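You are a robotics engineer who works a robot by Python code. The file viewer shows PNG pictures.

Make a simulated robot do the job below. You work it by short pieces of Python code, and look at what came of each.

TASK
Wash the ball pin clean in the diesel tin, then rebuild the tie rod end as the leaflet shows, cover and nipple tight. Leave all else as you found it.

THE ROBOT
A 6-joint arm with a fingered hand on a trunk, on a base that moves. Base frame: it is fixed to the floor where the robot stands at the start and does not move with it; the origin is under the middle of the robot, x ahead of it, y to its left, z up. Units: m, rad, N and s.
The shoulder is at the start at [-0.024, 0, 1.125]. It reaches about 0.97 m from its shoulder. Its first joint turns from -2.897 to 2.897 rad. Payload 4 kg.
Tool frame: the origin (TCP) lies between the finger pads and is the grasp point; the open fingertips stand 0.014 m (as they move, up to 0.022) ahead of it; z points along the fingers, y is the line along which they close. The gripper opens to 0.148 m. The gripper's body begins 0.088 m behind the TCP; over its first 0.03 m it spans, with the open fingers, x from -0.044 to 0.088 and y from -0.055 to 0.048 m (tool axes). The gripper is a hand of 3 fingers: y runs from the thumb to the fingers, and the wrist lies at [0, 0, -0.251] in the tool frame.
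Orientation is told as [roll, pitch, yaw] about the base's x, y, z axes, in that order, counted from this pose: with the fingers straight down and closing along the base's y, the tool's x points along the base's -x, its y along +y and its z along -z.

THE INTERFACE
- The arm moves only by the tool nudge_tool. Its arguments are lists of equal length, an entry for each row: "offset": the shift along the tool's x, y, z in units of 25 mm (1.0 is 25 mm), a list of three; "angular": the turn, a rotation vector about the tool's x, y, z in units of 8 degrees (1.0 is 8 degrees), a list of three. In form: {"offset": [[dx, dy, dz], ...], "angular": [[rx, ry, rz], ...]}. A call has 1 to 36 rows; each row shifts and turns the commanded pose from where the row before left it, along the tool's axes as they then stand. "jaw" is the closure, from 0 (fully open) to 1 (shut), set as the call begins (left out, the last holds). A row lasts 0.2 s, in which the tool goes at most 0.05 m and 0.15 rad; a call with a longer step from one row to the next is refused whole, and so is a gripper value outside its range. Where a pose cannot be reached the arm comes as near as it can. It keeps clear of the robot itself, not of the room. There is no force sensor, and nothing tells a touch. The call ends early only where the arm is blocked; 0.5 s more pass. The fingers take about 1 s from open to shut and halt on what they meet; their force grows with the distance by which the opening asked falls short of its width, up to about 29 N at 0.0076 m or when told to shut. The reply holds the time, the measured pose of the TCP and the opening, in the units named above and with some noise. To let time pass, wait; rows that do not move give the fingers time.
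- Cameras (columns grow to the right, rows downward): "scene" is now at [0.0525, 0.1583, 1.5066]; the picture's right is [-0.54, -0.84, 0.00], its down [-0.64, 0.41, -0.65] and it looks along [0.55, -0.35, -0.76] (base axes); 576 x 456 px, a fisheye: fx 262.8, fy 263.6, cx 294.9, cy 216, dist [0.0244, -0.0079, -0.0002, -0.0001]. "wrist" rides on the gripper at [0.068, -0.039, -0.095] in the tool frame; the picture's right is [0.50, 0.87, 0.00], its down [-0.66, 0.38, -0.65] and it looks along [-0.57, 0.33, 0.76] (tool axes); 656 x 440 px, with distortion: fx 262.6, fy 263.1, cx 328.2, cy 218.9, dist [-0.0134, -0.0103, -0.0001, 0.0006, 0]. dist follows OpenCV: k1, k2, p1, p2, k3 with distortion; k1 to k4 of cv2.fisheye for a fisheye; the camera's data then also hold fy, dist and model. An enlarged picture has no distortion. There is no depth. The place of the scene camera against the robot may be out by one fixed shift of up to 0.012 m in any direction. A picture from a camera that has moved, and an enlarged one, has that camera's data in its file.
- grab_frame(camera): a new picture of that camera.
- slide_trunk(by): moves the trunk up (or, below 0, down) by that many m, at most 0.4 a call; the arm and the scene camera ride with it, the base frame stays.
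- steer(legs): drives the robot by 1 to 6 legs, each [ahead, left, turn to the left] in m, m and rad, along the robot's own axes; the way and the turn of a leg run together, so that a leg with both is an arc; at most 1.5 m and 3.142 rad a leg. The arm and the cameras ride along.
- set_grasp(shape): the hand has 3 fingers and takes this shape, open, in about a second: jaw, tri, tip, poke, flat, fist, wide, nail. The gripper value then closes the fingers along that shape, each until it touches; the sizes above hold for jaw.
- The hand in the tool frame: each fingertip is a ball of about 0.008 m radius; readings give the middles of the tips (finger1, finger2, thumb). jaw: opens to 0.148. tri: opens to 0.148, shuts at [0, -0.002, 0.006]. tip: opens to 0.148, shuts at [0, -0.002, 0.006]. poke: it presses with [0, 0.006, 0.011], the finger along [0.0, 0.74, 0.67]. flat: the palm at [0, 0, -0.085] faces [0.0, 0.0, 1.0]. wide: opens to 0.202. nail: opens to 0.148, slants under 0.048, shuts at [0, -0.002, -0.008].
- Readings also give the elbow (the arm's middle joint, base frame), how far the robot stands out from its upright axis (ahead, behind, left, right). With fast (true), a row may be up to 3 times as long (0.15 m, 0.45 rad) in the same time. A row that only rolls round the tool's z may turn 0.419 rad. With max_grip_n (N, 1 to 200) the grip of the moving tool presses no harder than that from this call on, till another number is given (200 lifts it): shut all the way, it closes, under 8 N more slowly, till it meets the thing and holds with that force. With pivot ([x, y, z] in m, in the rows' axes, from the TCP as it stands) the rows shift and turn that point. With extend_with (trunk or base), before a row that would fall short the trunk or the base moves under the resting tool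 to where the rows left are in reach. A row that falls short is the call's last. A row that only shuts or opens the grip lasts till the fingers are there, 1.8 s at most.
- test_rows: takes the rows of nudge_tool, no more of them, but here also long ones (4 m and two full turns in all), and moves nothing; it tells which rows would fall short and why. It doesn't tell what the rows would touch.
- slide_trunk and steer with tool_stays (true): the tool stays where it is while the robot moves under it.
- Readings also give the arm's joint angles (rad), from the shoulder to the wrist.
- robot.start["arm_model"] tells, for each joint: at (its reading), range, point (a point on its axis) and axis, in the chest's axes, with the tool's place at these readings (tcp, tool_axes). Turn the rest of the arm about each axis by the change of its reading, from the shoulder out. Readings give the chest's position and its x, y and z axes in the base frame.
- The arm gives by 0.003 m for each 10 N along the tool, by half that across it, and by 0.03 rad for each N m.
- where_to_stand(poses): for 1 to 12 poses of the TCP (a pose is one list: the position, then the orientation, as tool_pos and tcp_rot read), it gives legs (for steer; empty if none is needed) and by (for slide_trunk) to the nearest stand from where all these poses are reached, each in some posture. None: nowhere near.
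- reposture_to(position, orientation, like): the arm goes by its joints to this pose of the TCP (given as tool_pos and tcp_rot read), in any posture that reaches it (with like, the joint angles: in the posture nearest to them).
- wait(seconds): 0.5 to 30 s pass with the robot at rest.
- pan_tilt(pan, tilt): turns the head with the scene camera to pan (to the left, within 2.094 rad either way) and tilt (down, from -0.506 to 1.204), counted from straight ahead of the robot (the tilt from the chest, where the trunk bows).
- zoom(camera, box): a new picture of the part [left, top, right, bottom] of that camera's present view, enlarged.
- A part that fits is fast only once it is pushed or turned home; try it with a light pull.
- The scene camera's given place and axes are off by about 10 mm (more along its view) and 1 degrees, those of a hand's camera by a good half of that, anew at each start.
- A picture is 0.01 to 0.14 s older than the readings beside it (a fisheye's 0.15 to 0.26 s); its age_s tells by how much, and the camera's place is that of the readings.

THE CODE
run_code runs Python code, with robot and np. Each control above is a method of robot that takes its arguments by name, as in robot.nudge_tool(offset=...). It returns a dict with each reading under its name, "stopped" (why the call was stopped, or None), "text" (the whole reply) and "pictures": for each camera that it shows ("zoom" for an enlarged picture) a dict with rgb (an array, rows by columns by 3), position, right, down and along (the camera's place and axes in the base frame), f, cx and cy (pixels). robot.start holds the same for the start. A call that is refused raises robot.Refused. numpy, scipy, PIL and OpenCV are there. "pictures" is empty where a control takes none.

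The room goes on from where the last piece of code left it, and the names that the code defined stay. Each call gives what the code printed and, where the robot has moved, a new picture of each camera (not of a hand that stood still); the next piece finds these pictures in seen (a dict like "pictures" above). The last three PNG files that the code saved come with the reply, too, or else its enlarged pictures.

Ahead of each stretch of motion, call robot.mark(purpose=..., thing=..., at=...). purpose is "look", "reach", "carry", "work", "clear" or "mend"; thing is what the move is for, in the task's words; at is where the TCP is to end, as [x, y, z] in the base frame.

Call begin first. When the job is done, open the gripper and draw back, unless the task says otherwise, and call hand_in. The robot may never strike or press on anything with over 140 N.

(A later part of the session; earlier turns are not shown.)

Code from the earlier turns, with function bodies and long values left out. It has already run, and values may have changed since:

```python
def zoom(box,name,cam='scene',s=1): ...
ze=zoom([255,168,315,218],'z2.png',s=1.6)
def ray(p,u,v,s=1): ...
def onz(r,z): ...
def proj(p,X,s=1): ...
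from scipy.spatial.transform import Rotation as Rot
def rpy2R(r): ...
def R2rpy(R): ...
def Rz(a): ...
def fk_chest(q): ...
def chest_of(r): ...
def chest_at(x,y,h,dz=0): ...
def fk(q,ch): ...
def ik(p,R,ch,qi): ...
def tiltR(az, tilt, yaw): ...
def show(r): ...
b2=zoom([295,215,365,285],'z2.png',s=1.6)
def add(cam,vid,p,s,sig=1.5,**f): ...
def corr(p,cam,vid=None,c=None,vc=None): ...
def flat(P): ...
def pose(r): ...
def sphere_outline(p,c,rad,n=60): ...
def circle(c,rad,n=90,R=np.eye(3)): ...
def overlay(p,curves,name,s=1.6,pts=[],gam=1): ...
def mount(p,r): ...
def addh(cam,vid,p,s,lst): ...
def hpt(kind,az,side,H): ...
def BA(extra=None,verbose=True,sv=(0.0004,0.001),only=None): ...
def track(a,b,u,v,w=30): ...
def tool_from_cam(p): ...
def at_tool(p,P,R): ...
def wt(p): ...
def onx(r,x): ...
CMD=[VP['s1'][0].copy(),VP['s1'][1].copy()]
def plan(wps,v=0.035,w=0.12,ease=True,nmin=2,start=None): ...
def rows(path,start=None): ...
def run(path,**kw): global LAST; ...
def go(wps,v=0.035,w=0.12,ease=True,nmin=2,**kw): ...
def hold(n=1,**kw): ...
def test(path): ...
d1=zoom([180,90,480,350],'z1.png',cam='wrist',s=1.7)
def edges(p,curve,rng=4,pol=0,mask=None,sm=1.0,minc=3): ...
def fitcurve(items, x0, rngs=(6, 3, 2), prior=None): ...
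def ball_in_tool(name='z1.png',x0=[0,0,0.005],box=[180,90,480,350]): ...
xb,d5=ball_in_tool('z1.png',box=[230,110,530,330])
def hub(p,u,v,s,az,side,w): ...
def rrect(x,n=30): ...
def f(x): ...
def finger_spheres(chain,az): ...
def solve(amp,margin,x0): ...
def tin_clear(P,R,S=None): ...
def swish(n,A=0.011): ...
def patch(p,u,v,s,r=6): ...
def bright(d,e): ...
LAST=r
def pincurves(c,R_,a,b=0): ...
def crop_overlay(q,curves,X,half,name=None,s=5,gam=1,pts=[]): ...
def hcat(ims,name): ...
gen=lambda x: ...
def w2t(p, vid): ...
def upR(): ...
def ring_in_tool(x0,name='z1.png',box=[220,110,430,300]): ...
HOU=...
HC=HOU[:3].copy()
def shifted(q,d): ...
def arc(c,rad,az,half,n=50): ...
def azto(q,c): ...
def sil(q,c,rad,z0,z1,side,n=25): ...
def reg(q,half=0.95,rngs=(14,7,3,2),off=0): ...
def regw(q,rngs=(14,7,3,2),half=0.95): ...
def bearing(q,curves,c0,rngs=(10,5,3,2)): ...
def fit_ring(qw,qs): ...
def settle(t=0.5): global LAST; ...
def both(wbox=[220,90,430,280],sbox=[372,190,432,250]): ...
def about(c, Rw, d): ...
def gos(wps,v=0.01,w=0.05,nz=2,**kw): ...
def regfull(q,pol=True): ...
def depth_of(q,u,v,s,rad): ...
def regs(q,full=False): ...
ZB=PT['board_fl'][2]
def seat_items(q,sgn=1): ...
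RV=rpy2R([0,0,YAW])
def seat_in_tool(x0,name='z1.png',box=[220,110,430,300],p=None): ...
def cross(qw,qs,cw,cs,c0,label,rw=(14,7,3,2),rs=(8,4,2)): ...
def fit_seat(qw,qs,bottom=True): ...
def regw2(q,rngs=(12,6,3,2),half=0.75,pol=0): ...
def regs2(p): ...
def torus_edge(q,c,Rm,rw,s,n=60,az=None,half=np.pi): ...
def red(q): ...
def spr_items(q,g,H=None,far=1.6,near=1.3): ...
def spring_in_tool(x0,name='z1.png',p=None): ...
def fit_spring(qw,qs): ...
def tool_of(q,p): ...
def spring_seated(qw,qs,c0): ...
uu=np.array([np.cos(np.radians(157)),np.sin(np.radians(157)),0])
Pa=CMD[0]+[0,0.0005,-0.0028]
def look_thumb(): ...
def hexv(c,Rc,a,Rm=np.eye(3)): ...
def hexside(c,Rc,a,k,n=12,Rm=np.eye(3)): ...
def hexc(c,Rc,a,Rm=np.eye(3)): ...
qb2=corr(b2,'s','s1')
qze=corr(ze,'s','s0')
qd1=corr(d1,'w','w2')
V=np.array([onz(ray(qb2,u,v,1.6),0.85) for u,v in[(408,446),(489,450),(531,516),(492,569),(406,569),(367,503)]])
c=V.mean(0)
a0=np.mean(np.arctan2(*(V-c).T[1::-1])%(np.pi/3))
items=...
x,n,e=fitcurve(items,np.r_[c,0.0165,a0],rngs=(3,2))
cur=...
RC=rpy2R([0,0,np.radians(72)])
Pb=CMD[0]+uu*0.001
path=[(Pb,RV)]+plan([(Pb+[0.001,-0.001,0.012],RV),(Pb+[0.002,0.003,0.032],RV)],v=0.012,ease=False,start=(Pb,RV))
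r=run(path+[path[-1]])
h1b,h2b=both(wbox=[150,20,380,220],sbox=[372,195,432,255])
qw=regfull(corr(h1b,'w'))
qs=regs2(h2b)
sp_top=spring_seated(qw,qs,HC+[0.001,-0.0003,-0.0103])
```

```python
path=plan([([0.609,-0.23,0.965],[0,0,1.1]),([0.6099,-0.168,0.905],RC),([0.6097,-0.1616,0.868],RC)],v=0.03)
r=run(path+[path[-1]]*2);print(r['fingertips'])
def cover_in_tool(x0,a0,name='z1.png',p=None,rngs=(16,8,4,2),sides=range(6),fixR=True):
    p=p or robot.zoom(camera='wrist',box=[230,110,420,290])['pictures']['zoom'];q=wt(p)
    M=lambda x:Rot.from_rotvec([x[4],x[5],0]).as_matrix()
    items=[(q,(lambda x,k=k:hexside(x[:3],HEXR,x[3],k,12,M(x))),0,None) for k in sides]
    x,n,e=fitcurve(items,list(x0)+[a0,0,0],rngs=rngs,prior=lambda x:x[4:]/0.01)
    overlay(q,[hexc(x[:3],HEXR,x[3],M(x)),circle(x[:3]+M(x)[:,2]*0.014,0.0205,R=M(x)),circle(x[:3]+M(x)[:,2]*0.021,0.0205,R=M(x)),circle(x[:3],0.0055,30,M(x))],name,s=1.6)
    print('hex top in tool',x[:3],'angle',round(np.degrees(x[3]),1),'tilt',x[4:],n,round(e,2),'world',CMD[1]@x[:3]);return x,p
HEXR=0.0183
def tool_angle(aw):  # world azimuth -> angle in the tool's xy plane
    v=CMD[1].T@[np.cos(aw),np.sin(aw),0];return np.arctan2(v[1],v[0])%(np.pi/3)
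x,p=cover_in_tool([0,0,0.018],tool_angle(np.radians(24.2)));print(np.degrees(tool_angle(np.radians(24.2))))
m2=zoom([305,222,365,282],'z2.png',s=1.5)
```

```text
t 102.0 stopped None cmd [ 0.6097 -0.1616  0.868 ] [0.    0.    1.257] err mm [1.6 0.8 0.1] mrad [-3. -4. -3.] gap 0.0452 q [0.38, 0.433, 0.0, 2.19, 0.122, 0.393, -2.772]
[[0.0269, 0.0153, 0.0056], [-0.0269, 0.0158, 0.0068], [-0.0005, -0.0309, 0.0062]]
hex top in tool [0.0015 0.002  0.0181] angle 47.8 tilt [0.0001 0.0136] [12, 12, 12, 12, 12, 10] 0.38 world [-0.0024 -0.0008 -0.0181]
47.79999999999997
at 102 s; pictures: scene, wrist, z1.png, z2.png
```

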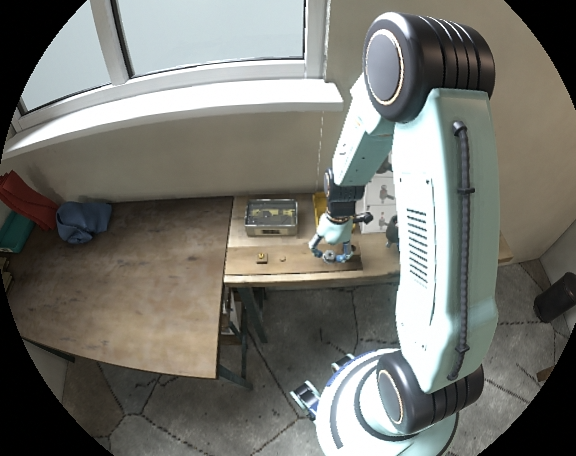

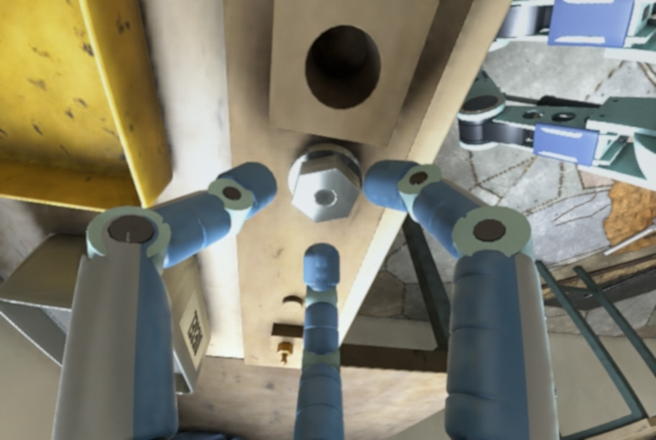

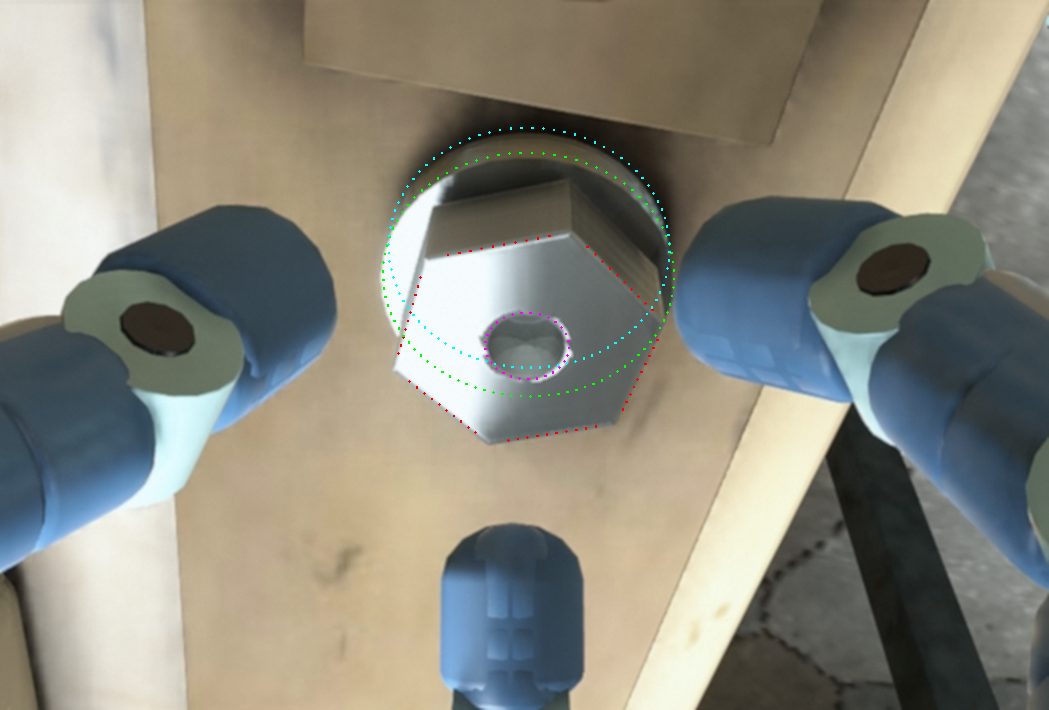

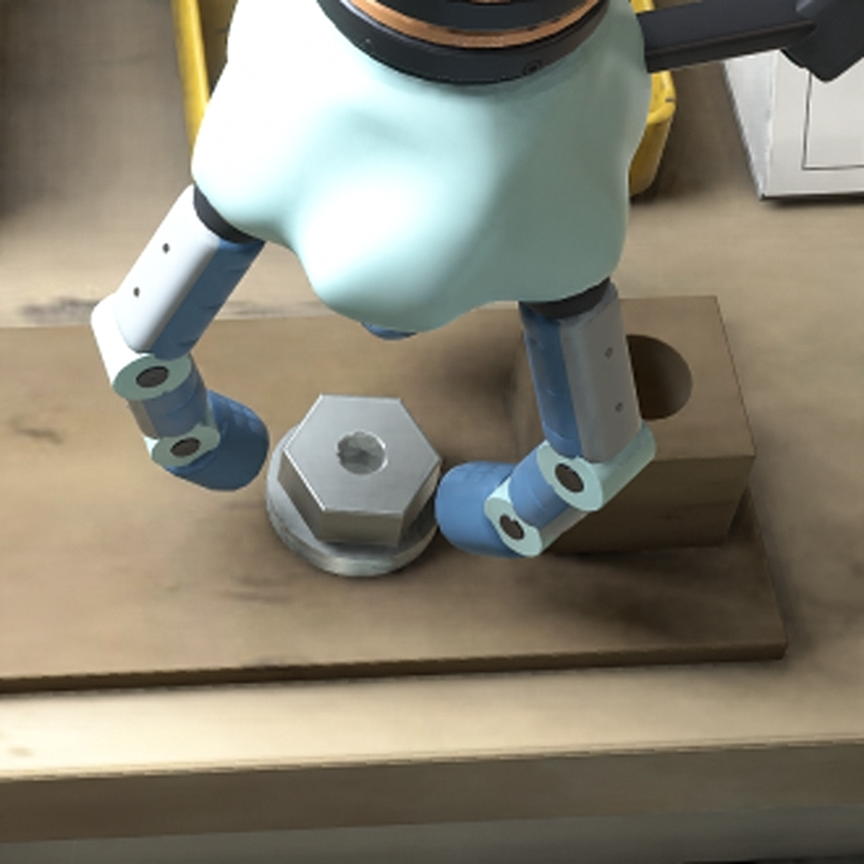

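```python
r=gos([(CMD[0]+[-0.0018,-0.0005,-0.006],None),(CMD[0]+[-0.0018,-0.0005,-0.0158],None)],v=0.007,nz=1);print(r['fingertips'])
x,p=cover_in_tool([0,0,0.002],np.radians(47.8))
```

```text
t 103.0 stopped None cmd [ 0.6079 -0.1621  0.8522] [0.    0.    1.257] err mm [ 1.9  1.6 -0.6] mrad [-3. -4. -3.] gap 0.0452 q [0.38, 0.473, 0.0, 2.197, 0.138, 0.347, -2.786]
[[0.0269, 0.0153, 0.0056], [-0.0269, 0.0158, 0.0068], [-0.0005, -0.0309, 0.0062]]
hex top in tool [-0.0005 -0.0004  0.0018] angle 46.9 tilt [-0.0265  0.0206] [12, 11, 12, 12, 12, 6] 0.18 world [ 0.0006  0.0003 -0.0018]
at 103 s; pictures: scene, wrist, z1.png
```

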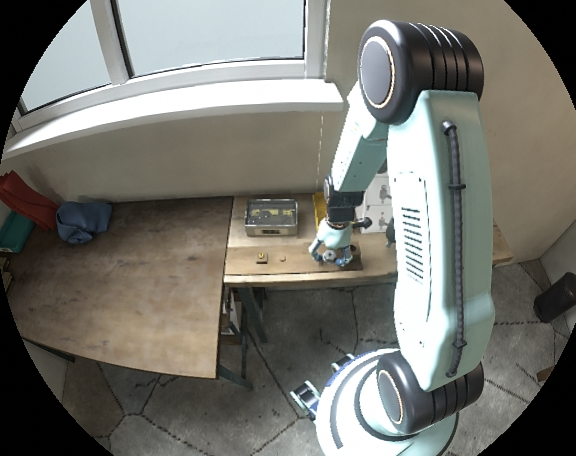

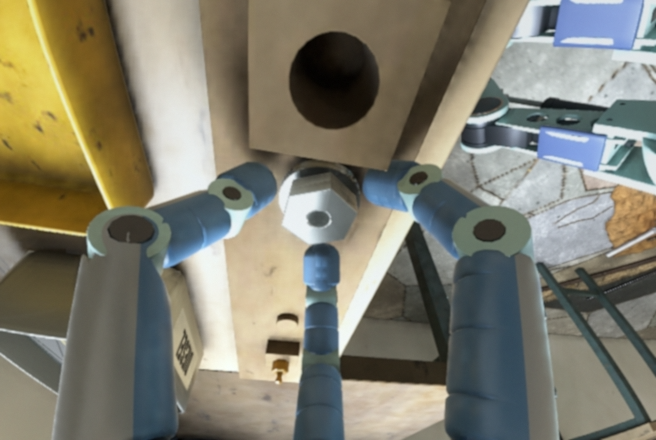

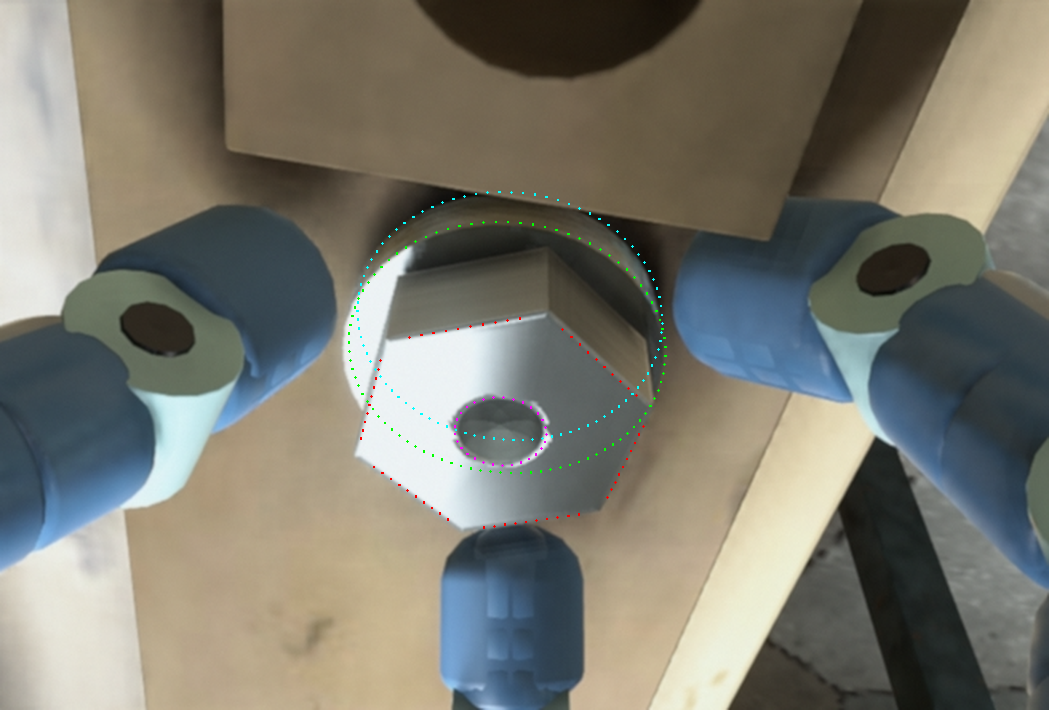

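```python
r=hold(1,jaw=1.0,max_grip_n=200);print(r['fingertips'])
x,p=cover_in_tool([0,0,0.002],np.radians(48),sides=[0,1,3,4,5]);COV0=x
```

```text
t 104.3 stopped None cmd [ 0.6079 -0.1621  0.8522] [0.    0.    1.257] err mm [ 2.   1.3 -1.1] mrad [-3. -4. -3.] gap 0.0281 q [0.38, 0.473, 0.0, 2.197, 0.138, 0.347, -2.787]
[[0.0182, 0.011, 0.0049], [-0.0188, 0.011, 0.0062], [0.0004, -0.0194, 0.0045]]
hex top in tool [-0.      0.0003 -0.0001] angle 52.7 tilt [ 0.0131 -0.0012] [12, 9, 8, 12, 5] 0.17 world [-0.0003  0.0001  0.0001]
at 104 s; pictures: scene, wrist, z1.png
```

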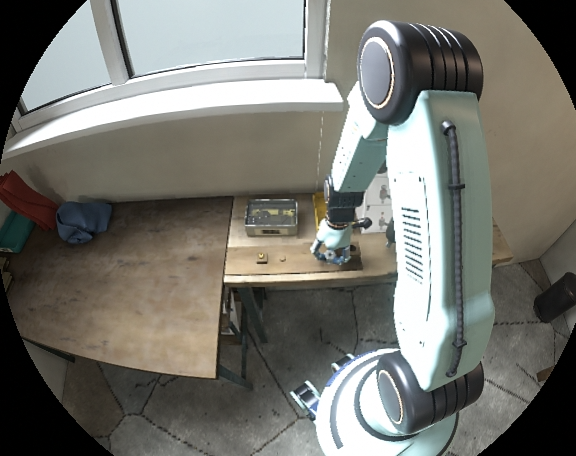

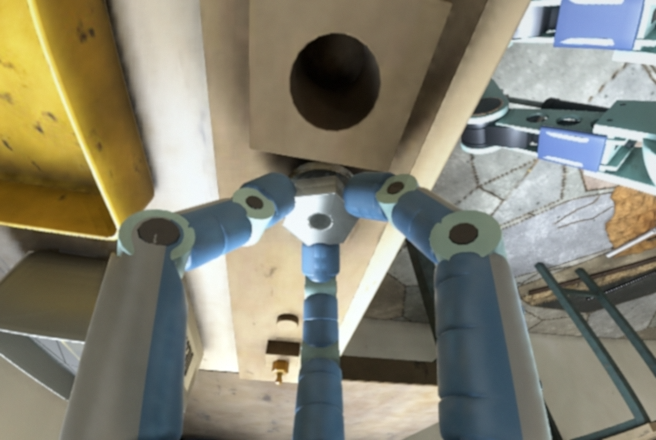

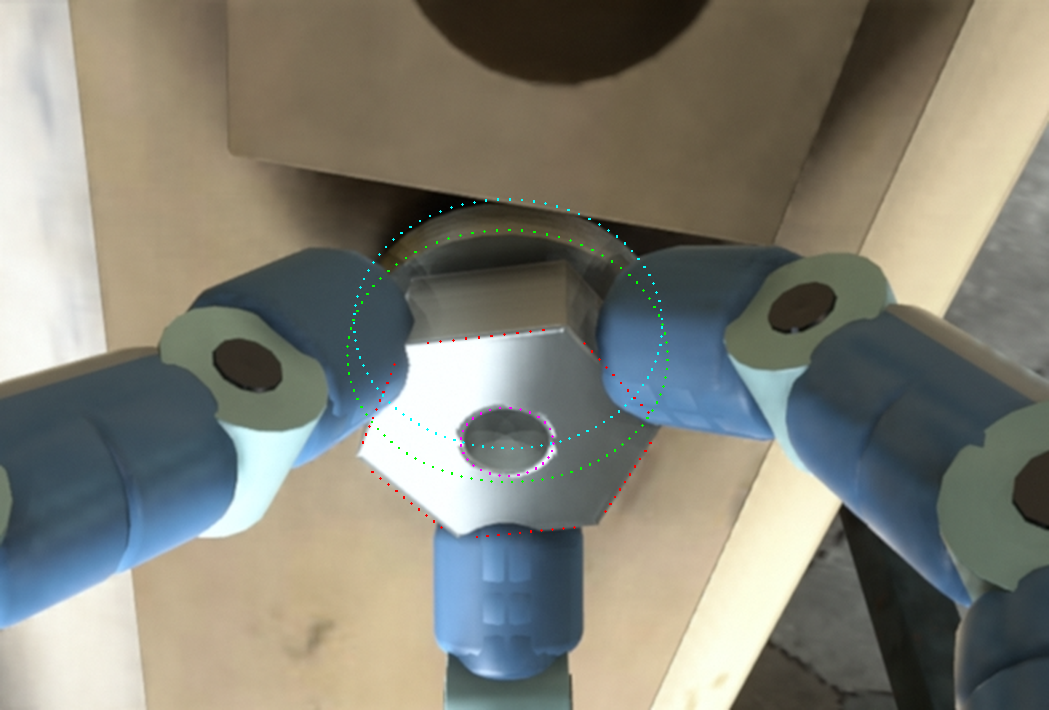

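```python
robot.mark(purpose='carry',thing='cover',at=[HC[0],HC[1],0.974])
Y0=0.9;RT=rpy2R([0,0,Y0])
path=plan([([0.608,-0.161,0.90],RC),([0.617,-0.22,0.975],[0,0,1.1]),([0.630,-0.315,1.003],[0,0,0.93]),([HC[0]-0.0005,HC[1]-0.0003,0.983],RT)],v=0.028)
r=run(path+[path[-1]]*3);print(r['fingertips'])
x,h1b=cover_in_tool([0,0,0.0],np.radians(52.7),sides=[0,1,3,4,5],rngs=(6,3,2),p=robot.zoom(camera='wrist',box=[220,90,430,280])['pictures']['zoom']);COV0=x
h2b=zoom([372,190,432,250],'z2.png',s=1.6)
```

```text
t 107.6 stopped None cmd [ 0.6348 -0.3511  0.983 ] [0.  0.  0.9] err mm [ 2.2  0.2 -1.4] mrad [-3. -1.  0.] gap 0.028 q [0.862, 0.288, 0.0, 2.018, 0.141, 0.752, -2.887]
[[0.0182, 0.011, 0.0049], [-0.018, 0.0105, 0.0052], [0.0004, -0.0194, 0.0045]]
hex top in tool [-0.0022  0.0015  0.0031] angle 52.1 tilt [-0.0175  0.0075] [12, 6, 6, 12, 5] 0.11 world [ 0.0003  0.0027 -0.0031]
at 108 s; pictures: scene, wrist, z1.png, z2.png
```

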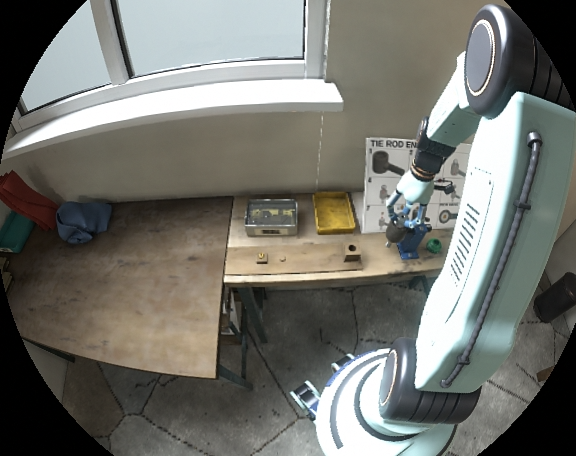

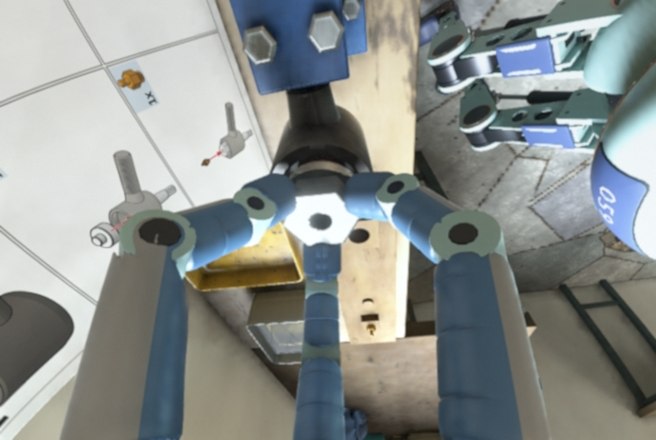

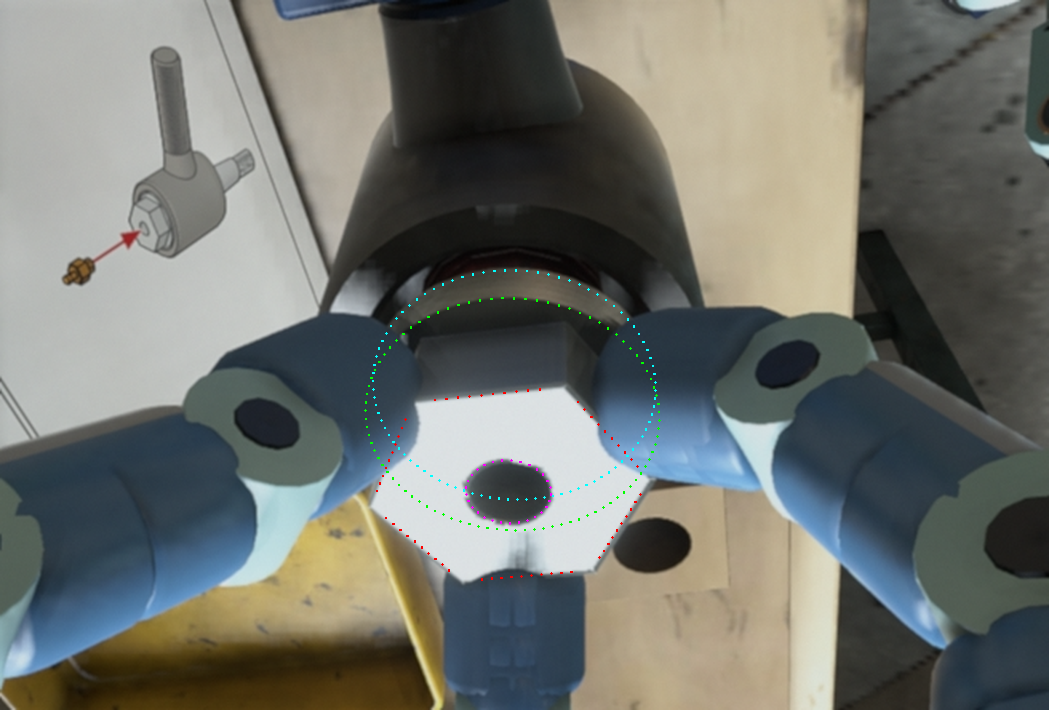

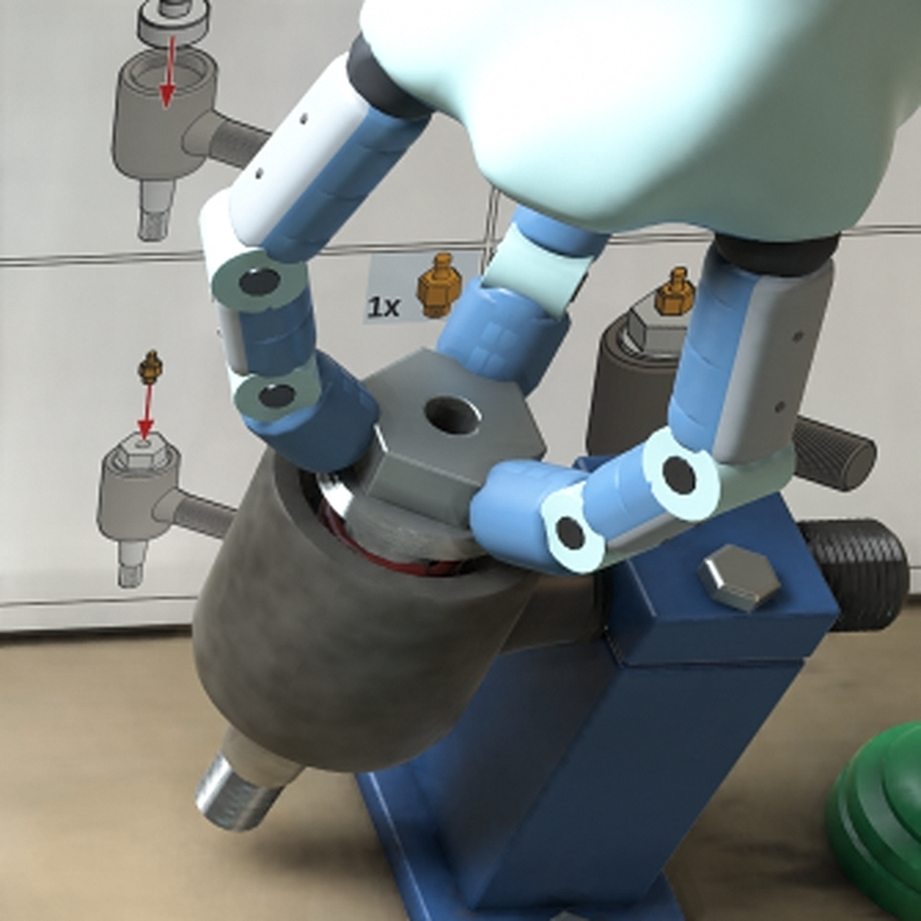

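```python
def fit_cover(qw,qs,c0=None,bottom=True):
    aw,as_=azto(qw,HC),azto(qs,HC);c0=CMD[0]+[0.001,0,-0.001] if c0 is None else c0
    top=cross(qw,qs,[(lambda c:circle(c,0.0056,50),0)],[(lambda c:circle(c,0.0056,40),0)],c0,'hole',rw=(20,10,4,2),rs=(7,4,2))
    cur=[circle(top,0.0056,30),circle(HC,HOU[4]),circle(top-[0,0,0.0202],0.0205),circle(top-[0,0,0.0132],0.0205)]
    if bottom:
        bot=cross(qw,qs,[(lambda c:arc(c,0.0205,aw,0.8,40),0)],[(lambda c:arc(c,0.0205,as_,0.85,40),0)],top-[0,0,0.0202],'bottom',rw=(6,3,2),rs=(3,2))
    hcat([crop_overlay(qw,cur,HC,170,s=2.2,gam=0.7),crop_overlay(qs,cur,HC,120,s=3.1,gam=0.7)],'z1.png');return top
qs=regs2(h2b);qw=regw2(corr(h1b,'w'),half=0.8)
top=fit_cover(qw,qs)
Pt,Rt=tool_of(qw,h1b);print('tool',(Pt-HC)*1000,'hole in tool',Rt.T@(top-Pt))
```

```text
regs2 [-0.6   0.28 -0.53] 5 [0.08 0.08]
regw2 [ 1.24 -0.1   0.74] along -0.54 [44, 25, 25] 0.06
hole [-0.04 -0.2  23.4 ] miss 0.74 [43] 0.48 [26] 0.25
bottom [-0.15 -0.19  3.59] miss 0.19 [38] 0.09 [27] 0.12
tool [ 0.3221 -0.4645 24.0835] hole in tool [0.     0.0004 0.0007]
at 108 s; pictures: z1.png
```

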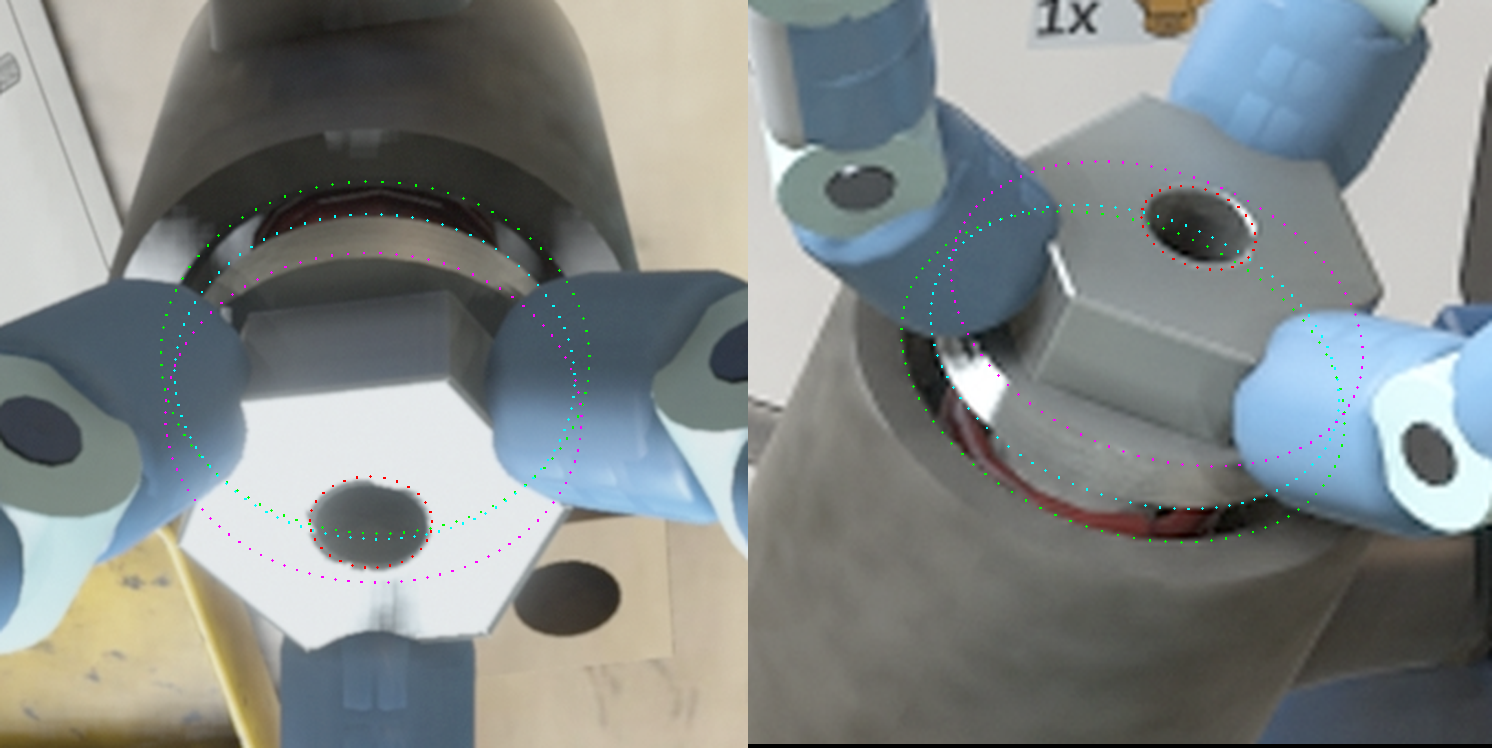

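```python
r=gos([(CMD[0]+[0.0001,0.0001,-0.0072],None)],v=0.003,nz=2);print(r['fingertips'])
h1b,h2b=both()
qs=regs2(h2b);qw=regw2(corr(h1b,'w'),half=0.7)
top=fit_cover(qw,qs,bottom=False)
Pt,Rt=tool_of(qw,h1b);print('tool',(Pt-HC)*1000,'hole in tool',Rt.T@(top-Pt))
```

```text
t 108.7 stopped None cmd [ 0.6349 -0.351   0.9758] [0.  0.  0.9] err mm [ 0.4 -0.1  1.8] mrad [-2. -3.  3.] gap 0.0281 q [0.864, 0.295, 0.0, 2.025, 0.148, 0.737, -2.896]
[[0.0177, 0.0096, 0.0055], [-0.018, 0.0105, 0.0052], [0.0004, -0.0194, 0.0045]]
regs2 [-0.67  0.2  -0.59] 5 [0.06 0.09]
regw2 [ 0.86 -0.42 -0.73] along 0.43 [45, 24, 25] 0.07
hole [ 0.44  0.31 19.06] miss 0.17 [47] 0.17 [23] 0.23
tool [ 0.1987 -0.5772 19.8145] hole in tool [-0.0008  0.0004  0.0008]
at 109 s; pictures: scene, wrist, z1.png
```

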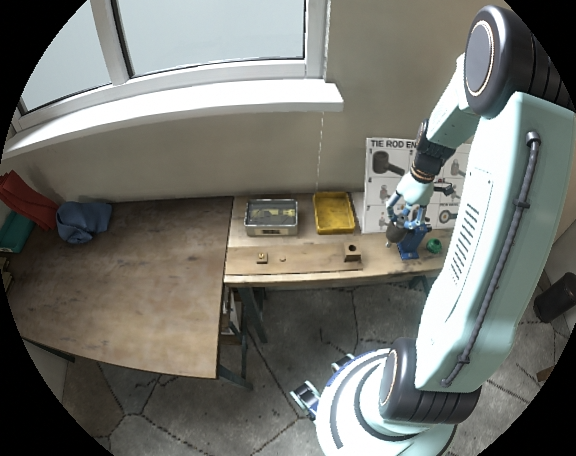

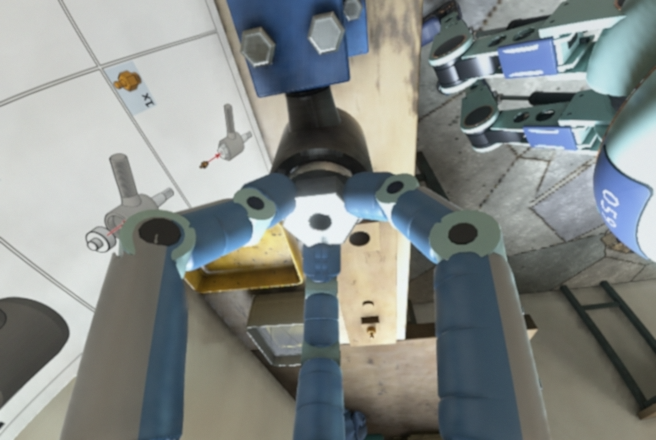

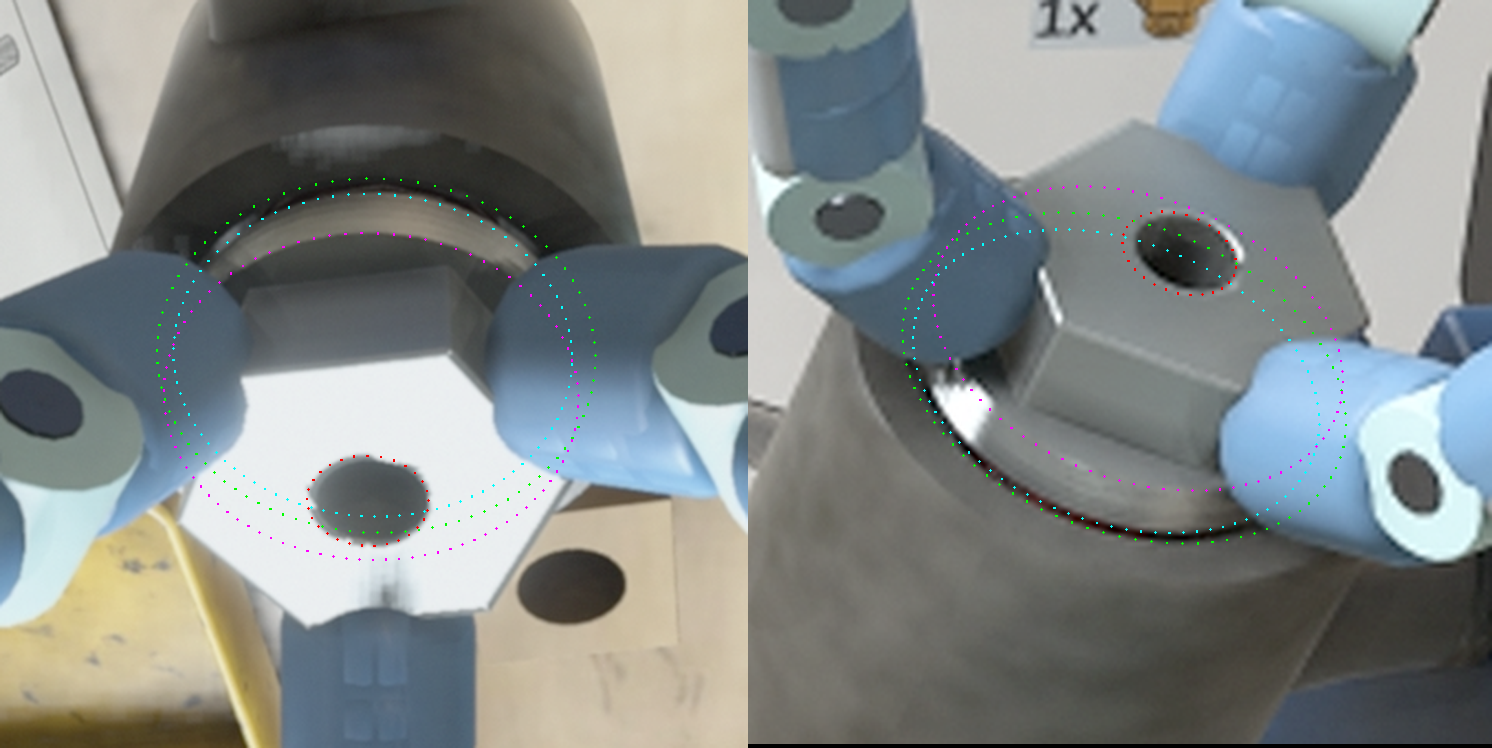

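```python
robot.mark(purpose='work',thing='cover',at=[HC[0],HC[1],0.971])
def turn(ang,dz,step=0.14,pre=0,dxy=(0,0),nz=2,**kw):
    n=int(np.ceil(abs(ang)/step));P0=CMD[0].copy();Ra=CMD[1].copy();path=[]
    if pre: P0=P0+[0,0,-pre];path.append((P0,Ra))
    for i in range(1,n+1): path.append((P0+np.array([dxy[0],dxy[1],-dz])*i/n,Rz(-ang*i/n)@Ra))
    return run(path+[path[-1]]*nz,**kw)
def hole_tool(p,x0):
    q=wt(p);(o,d),n,e=bearing(q,[(lambda c:circle(c,0.0056,50),0)],np.array(x0,float),rngs=(12,6,3,2))
    t=-(o[:2]@d[:2])/(d[:2]@d[:2]);return o+t*d
def look_cover(a0,c0=None):
    global h1b,h2b,qw,qs,top
    h1b,h2b=both()
    hx=hole_tool(h1b,[0,0,0.0007]);q=wt(h1b)
    x,n,e=fitcurve([(q,(lambda x,k=k:hexside(hx+[x[1],x[2],0],0.0181,x[0],k,12)),0,None) for k in (0,1,2,3,4,5)],[a0,0,0],rngs=(10,5,2),prior=lambda x:x[1:]/0.0005)
    print('hole in tool',hx*1000,'hex angle',np.degrees(x[0]).round(1),n,round(e,2))
    qs=regs2(h2b);qw=regw2(corr(h1b,'w'),half=0.6);Pt,Rt=tool_of(qw,h1b);top=Pt+Rt@hx
    print('tool',((Pt-HC)*1000).round(1),'cmd',((CMD[0]-HC)*1000).round(1),'hex top',((top-HC)*1000).round(1))
    cur=[circle(top,0.0056,30),circle(HC,HOU[4]),circle(top-[0,0,0.0132],0.0205),hexc(hx,0.0181,x[0])@Rt.T+Pt,circle(HC,HOU[3])]
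    hcat([crop_overlay(qw,cur,HC,170,s=2.2,gam=0.7),crop_overlay(qs,cur,HC,120,s=3.1,gam=0.7)],'z1.png');return x[0]
aH=look_cover(np.radians(52))
r=turn(np.radians(100),0.001,pre=0.0015);print(r['fingertips'])
aH=look_cover(aH)
```

```text
hole in tool [-0.0028 -0.0055 -0.176 ] hex angle 50.0 [11, 5, 12, 5, 11, 5] 0.61
regs2 [-0.67  0.2  -0.59] 5 [0.06 0.09]
regw2 [ 0.86 -0.43 -0.75] along 0.44 [44, 24, 25] 0.09
tool [ 0.2 -0.6 19.8] cmd [-0.4 -0.2 19.3] hex top [ 0.2 -0.6 20. ]
t 112.0 stopped None cmd [ 0.6349 -0.351   0.9733] [ 0.     0.    -0.845] err mm [0.6 1.  2.9] mrad [-4. -3.  6.] gap 0.0286 q [0.86, 0.295, 0.0, 2.026, 0.147, 0.735, -1.152]
[[0.0177, 0.0096, 0.0055], [-0.018, 0.0105, 0.0052], [0.0004, -0.0194, 0.0045]]
hole in tool [0.0675 0.1304 0.4261] hex angle 52.1 [10, 4, 1, 5, 12, 5] 0.13
regs2 [-0.62  0.2  -0.54] 5 [0.09 0.08]
regw2 [ 0.04 -0.5   0.39] along -0.18 [24, 25, 25] 0.25
tool [-0.6 -0.2 19.6] cmd [-0.4 -0.2 16.8] hex top [-0.6 -0.1 19.2]
at 112 s; pictures: scene, wrist, z1.png
```

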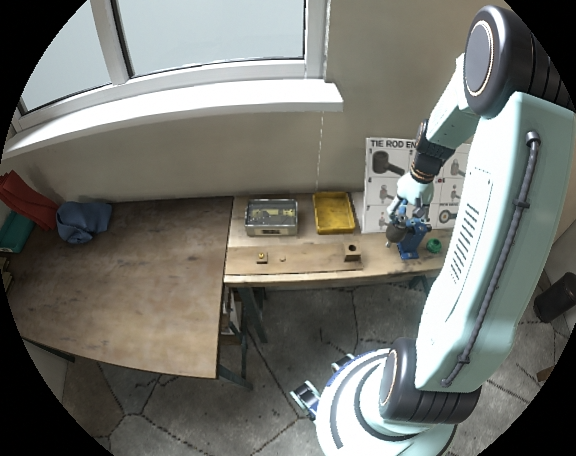

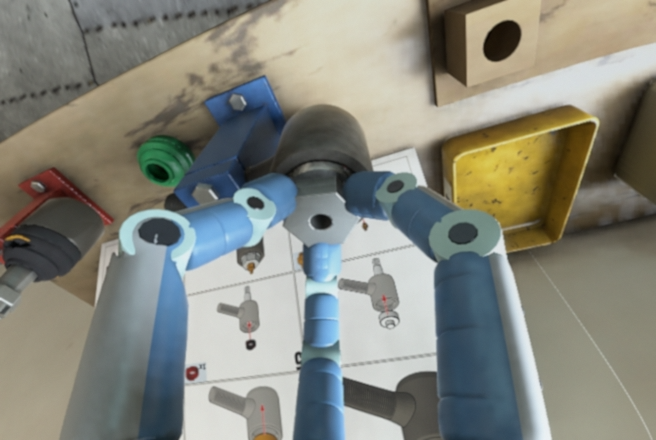

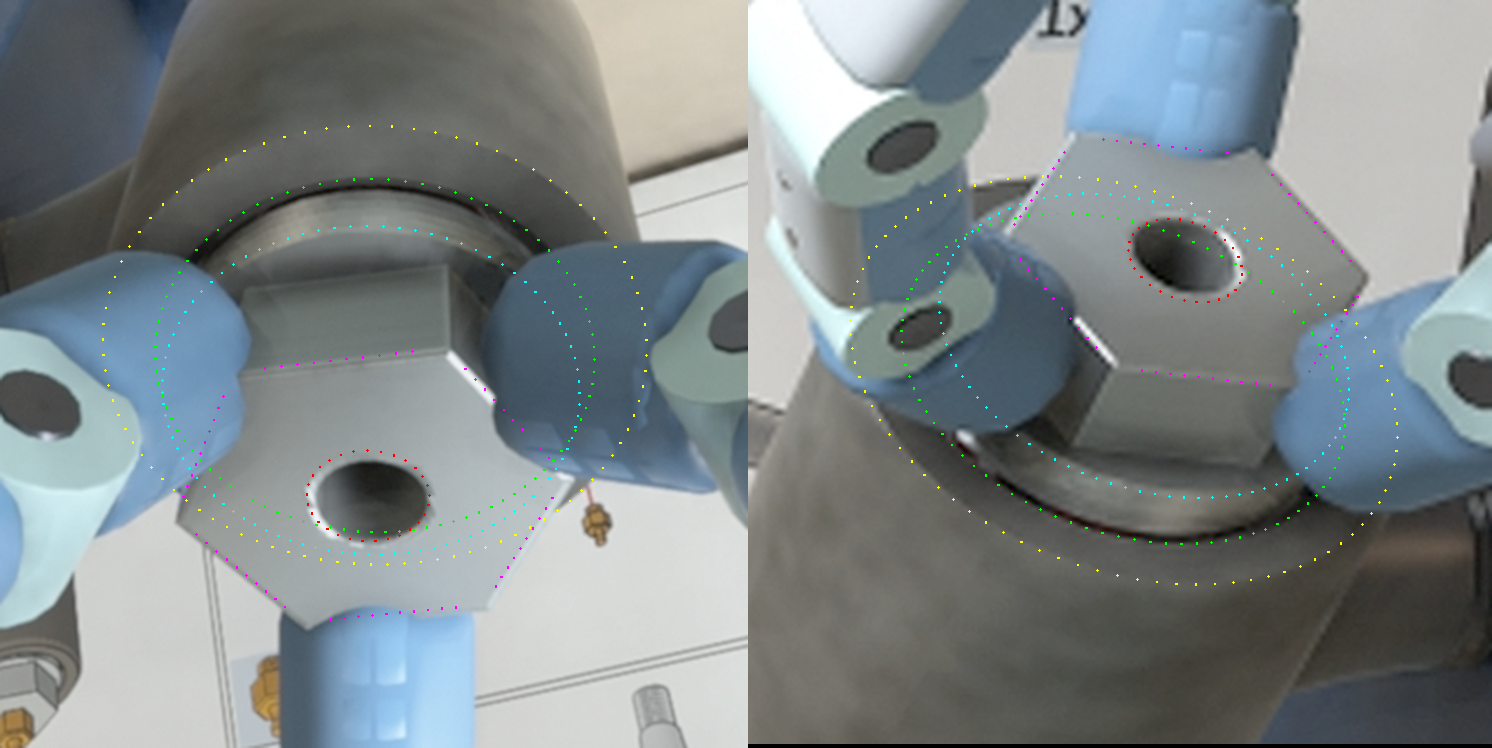

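```python
COVS=[(h1b,h2b)]
r=turn(np.radians(115),0.0003);print(r['fingertips'])
aH=look_cover(aH);COVS.append((h1b,h2b))
```

```text
t 115.5 stopped None cmd [ 0.6349 -0.351   0.973 ] [ 0.     0.    -2.852] err mm [1.1 1.5 2.7] mrad [1. 0. 3.] gap 0.0286 q [0.862, 0.298, 0.0, 2.023, 0.15, 0.74, 0.855]
[[0.0177, 0.0096, 0.0055], [-0.018, 0.0093, 0.0045], [0.0004, -0.0194, 0.0045]]
hole in tool [ 0.3177  0.6043 -0.0704] hex angle 52.2 [12, 5, 12, 5, 0, 3] 0.3
regs2 [-0.61  0.11 -0.53] 5 [0.08 0.09]
regw2 [ 2.22 -1.14 -0.13] along -0.42 [50, 25, 25] 0.08
tool [-0.5  0.1 18. ] cmd [-0.4 -0.2 16.5] hex top [ 0.  -0.4 18.1]
at 116 s; pictures: scene, wrist, z1.png
```

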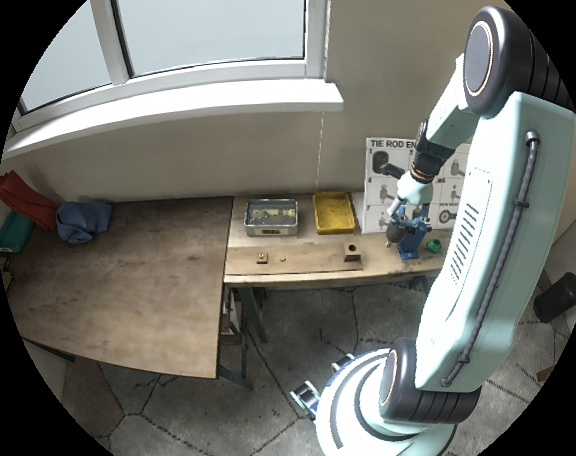

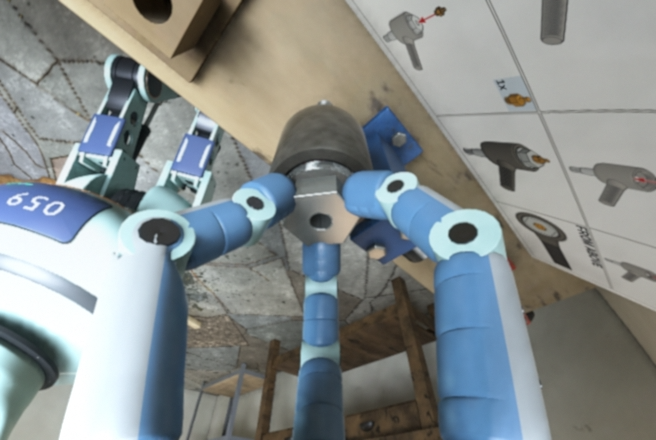

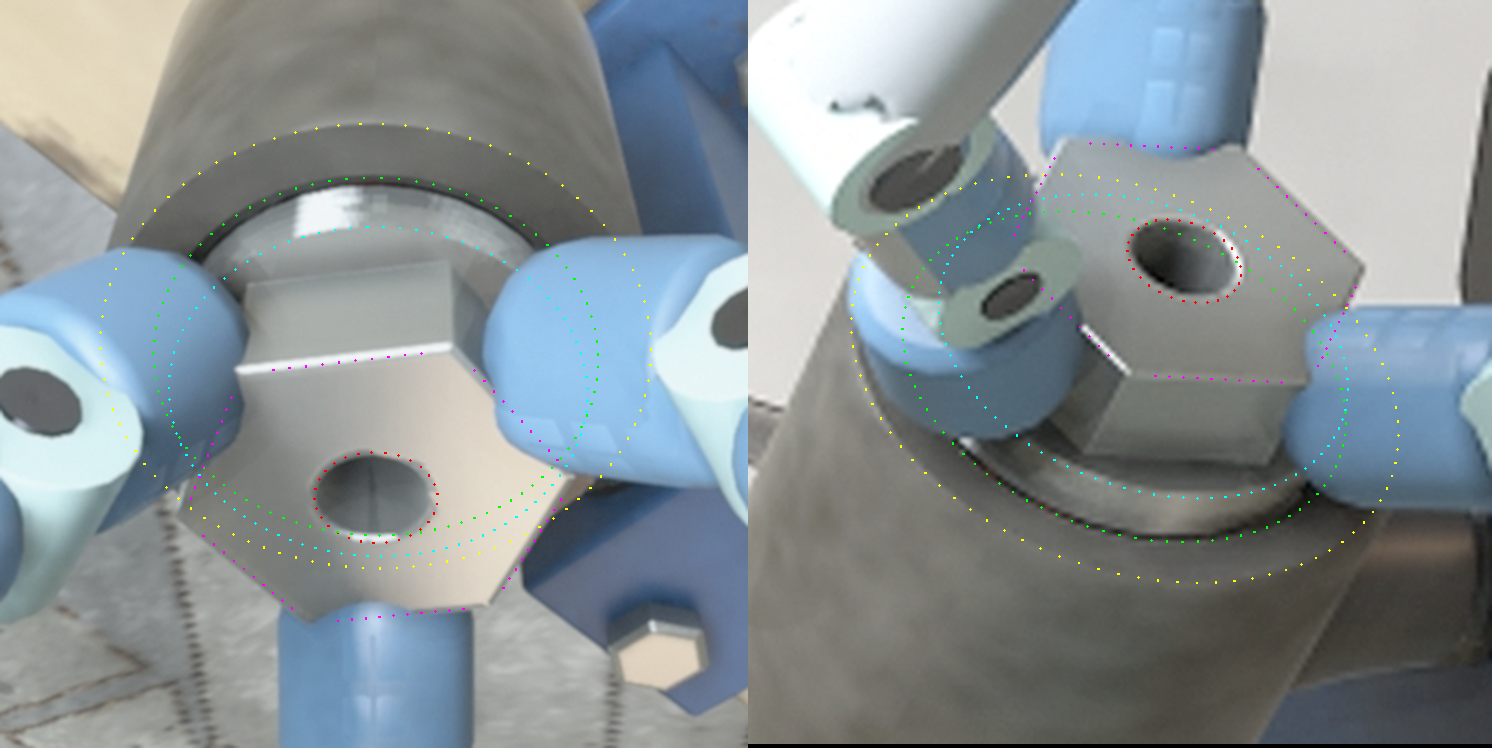

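```python
def disc_scene(p,z0=0.0055,half=0.45,azoff=0.3):
    qs=regs2(p);a=azto(qs,HC)
    x,n,e=fitcurve([(qs,lambda x:circle(HC+[x[0],x[1],x[2]],0.0052,40),1,None)],[0,0,0.0185],rngs=(5,3,2),prior=lambda x:((x[:2]@[np.cos(a),np.sin(a)])/0.00001))
    print('hole',(x*1000).round(2),n,round(e,2));return qs,x
ims=[]
for (pw,ps) in COVS:
    q_,x=disc_scene(ps);ims.append(crop_overlay(q_,[circle(HC+x,0.0052,40),circle(HC,HOU[4])],HC+[0,0,0.008],80,s=4.5,gam=0.8))
hcat(ims,'z1.png')
```

```text
regs2 [-0.62  0.2  -0.54] 5 [0.09 0.08]
hole [-0.01 -0.01 19.23] [40] 0.45
regs2 [-0.61  0.11 -0.53] 5 [0.08 0.09]
hole [ 0.03  0.04 18.67] [40] 0.49
at 116 s; pictures: z1.png
```

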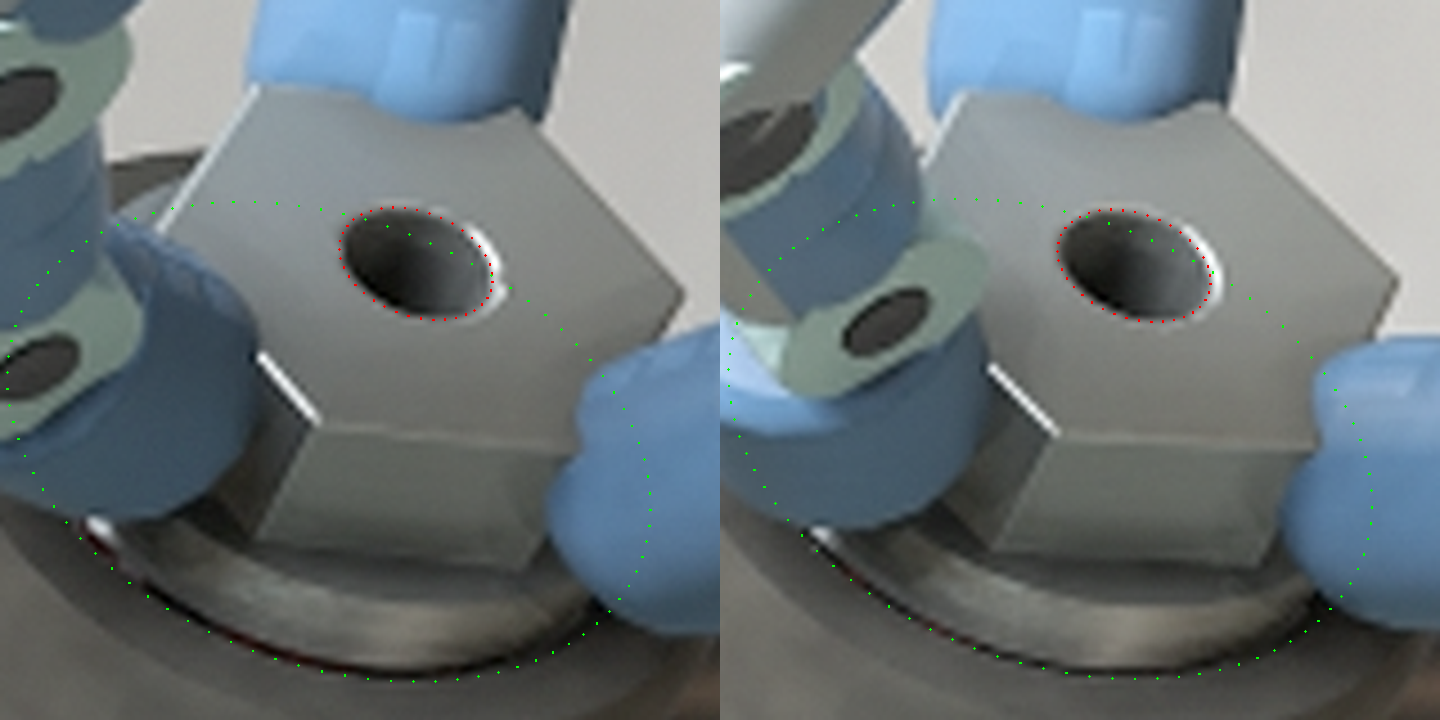

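```python
r=turn(np.radians(118),0.0002);print(r['fingertips'])
aH=look_cover(aH);COVS.append((h1b,h2b));_=disc_scene(h2b)
```

```text
t 119.0 stopped None cmd [ 0.6349 -0.351   0.9728] [0.    0.    1.371] err mm [ 0.6 -0.2  2.6] mrad [ 2. -5.  3.] gap 0.0286 q [0.866, 0.297, 0.0, 2.026, 0.157, 0.733, 2.908]
[[0.0177, 0.0096, 0.0055], [-0.0184, 0.0096, 0.0047], [0.0004, -0.0194, 0.0045]]
hole in tool [0.1899 0.3642 0.3874] hex angle 52.9 [10, 1, 5, 4, 12, 4] 0.22
regs2 [-0.61  0.11 -0.53] 5 [0.07 0.06]
regw2 [ 0.03 -0.34 -0.05] along -0.16 [34, 25, 25] 0.11
tool [ 0.  -0.2 18.2] cmd [-0.4 -0.2 16.3] hex top [-0.4 -0.4 17.9]
regs2 [-0.61  0.11 -0.53] 5 [0.07 0.06]
hole [ 0.04  0.06 18.16] [40] 0.44
at 119 s; pictures: scene, wrist, z1.png
```

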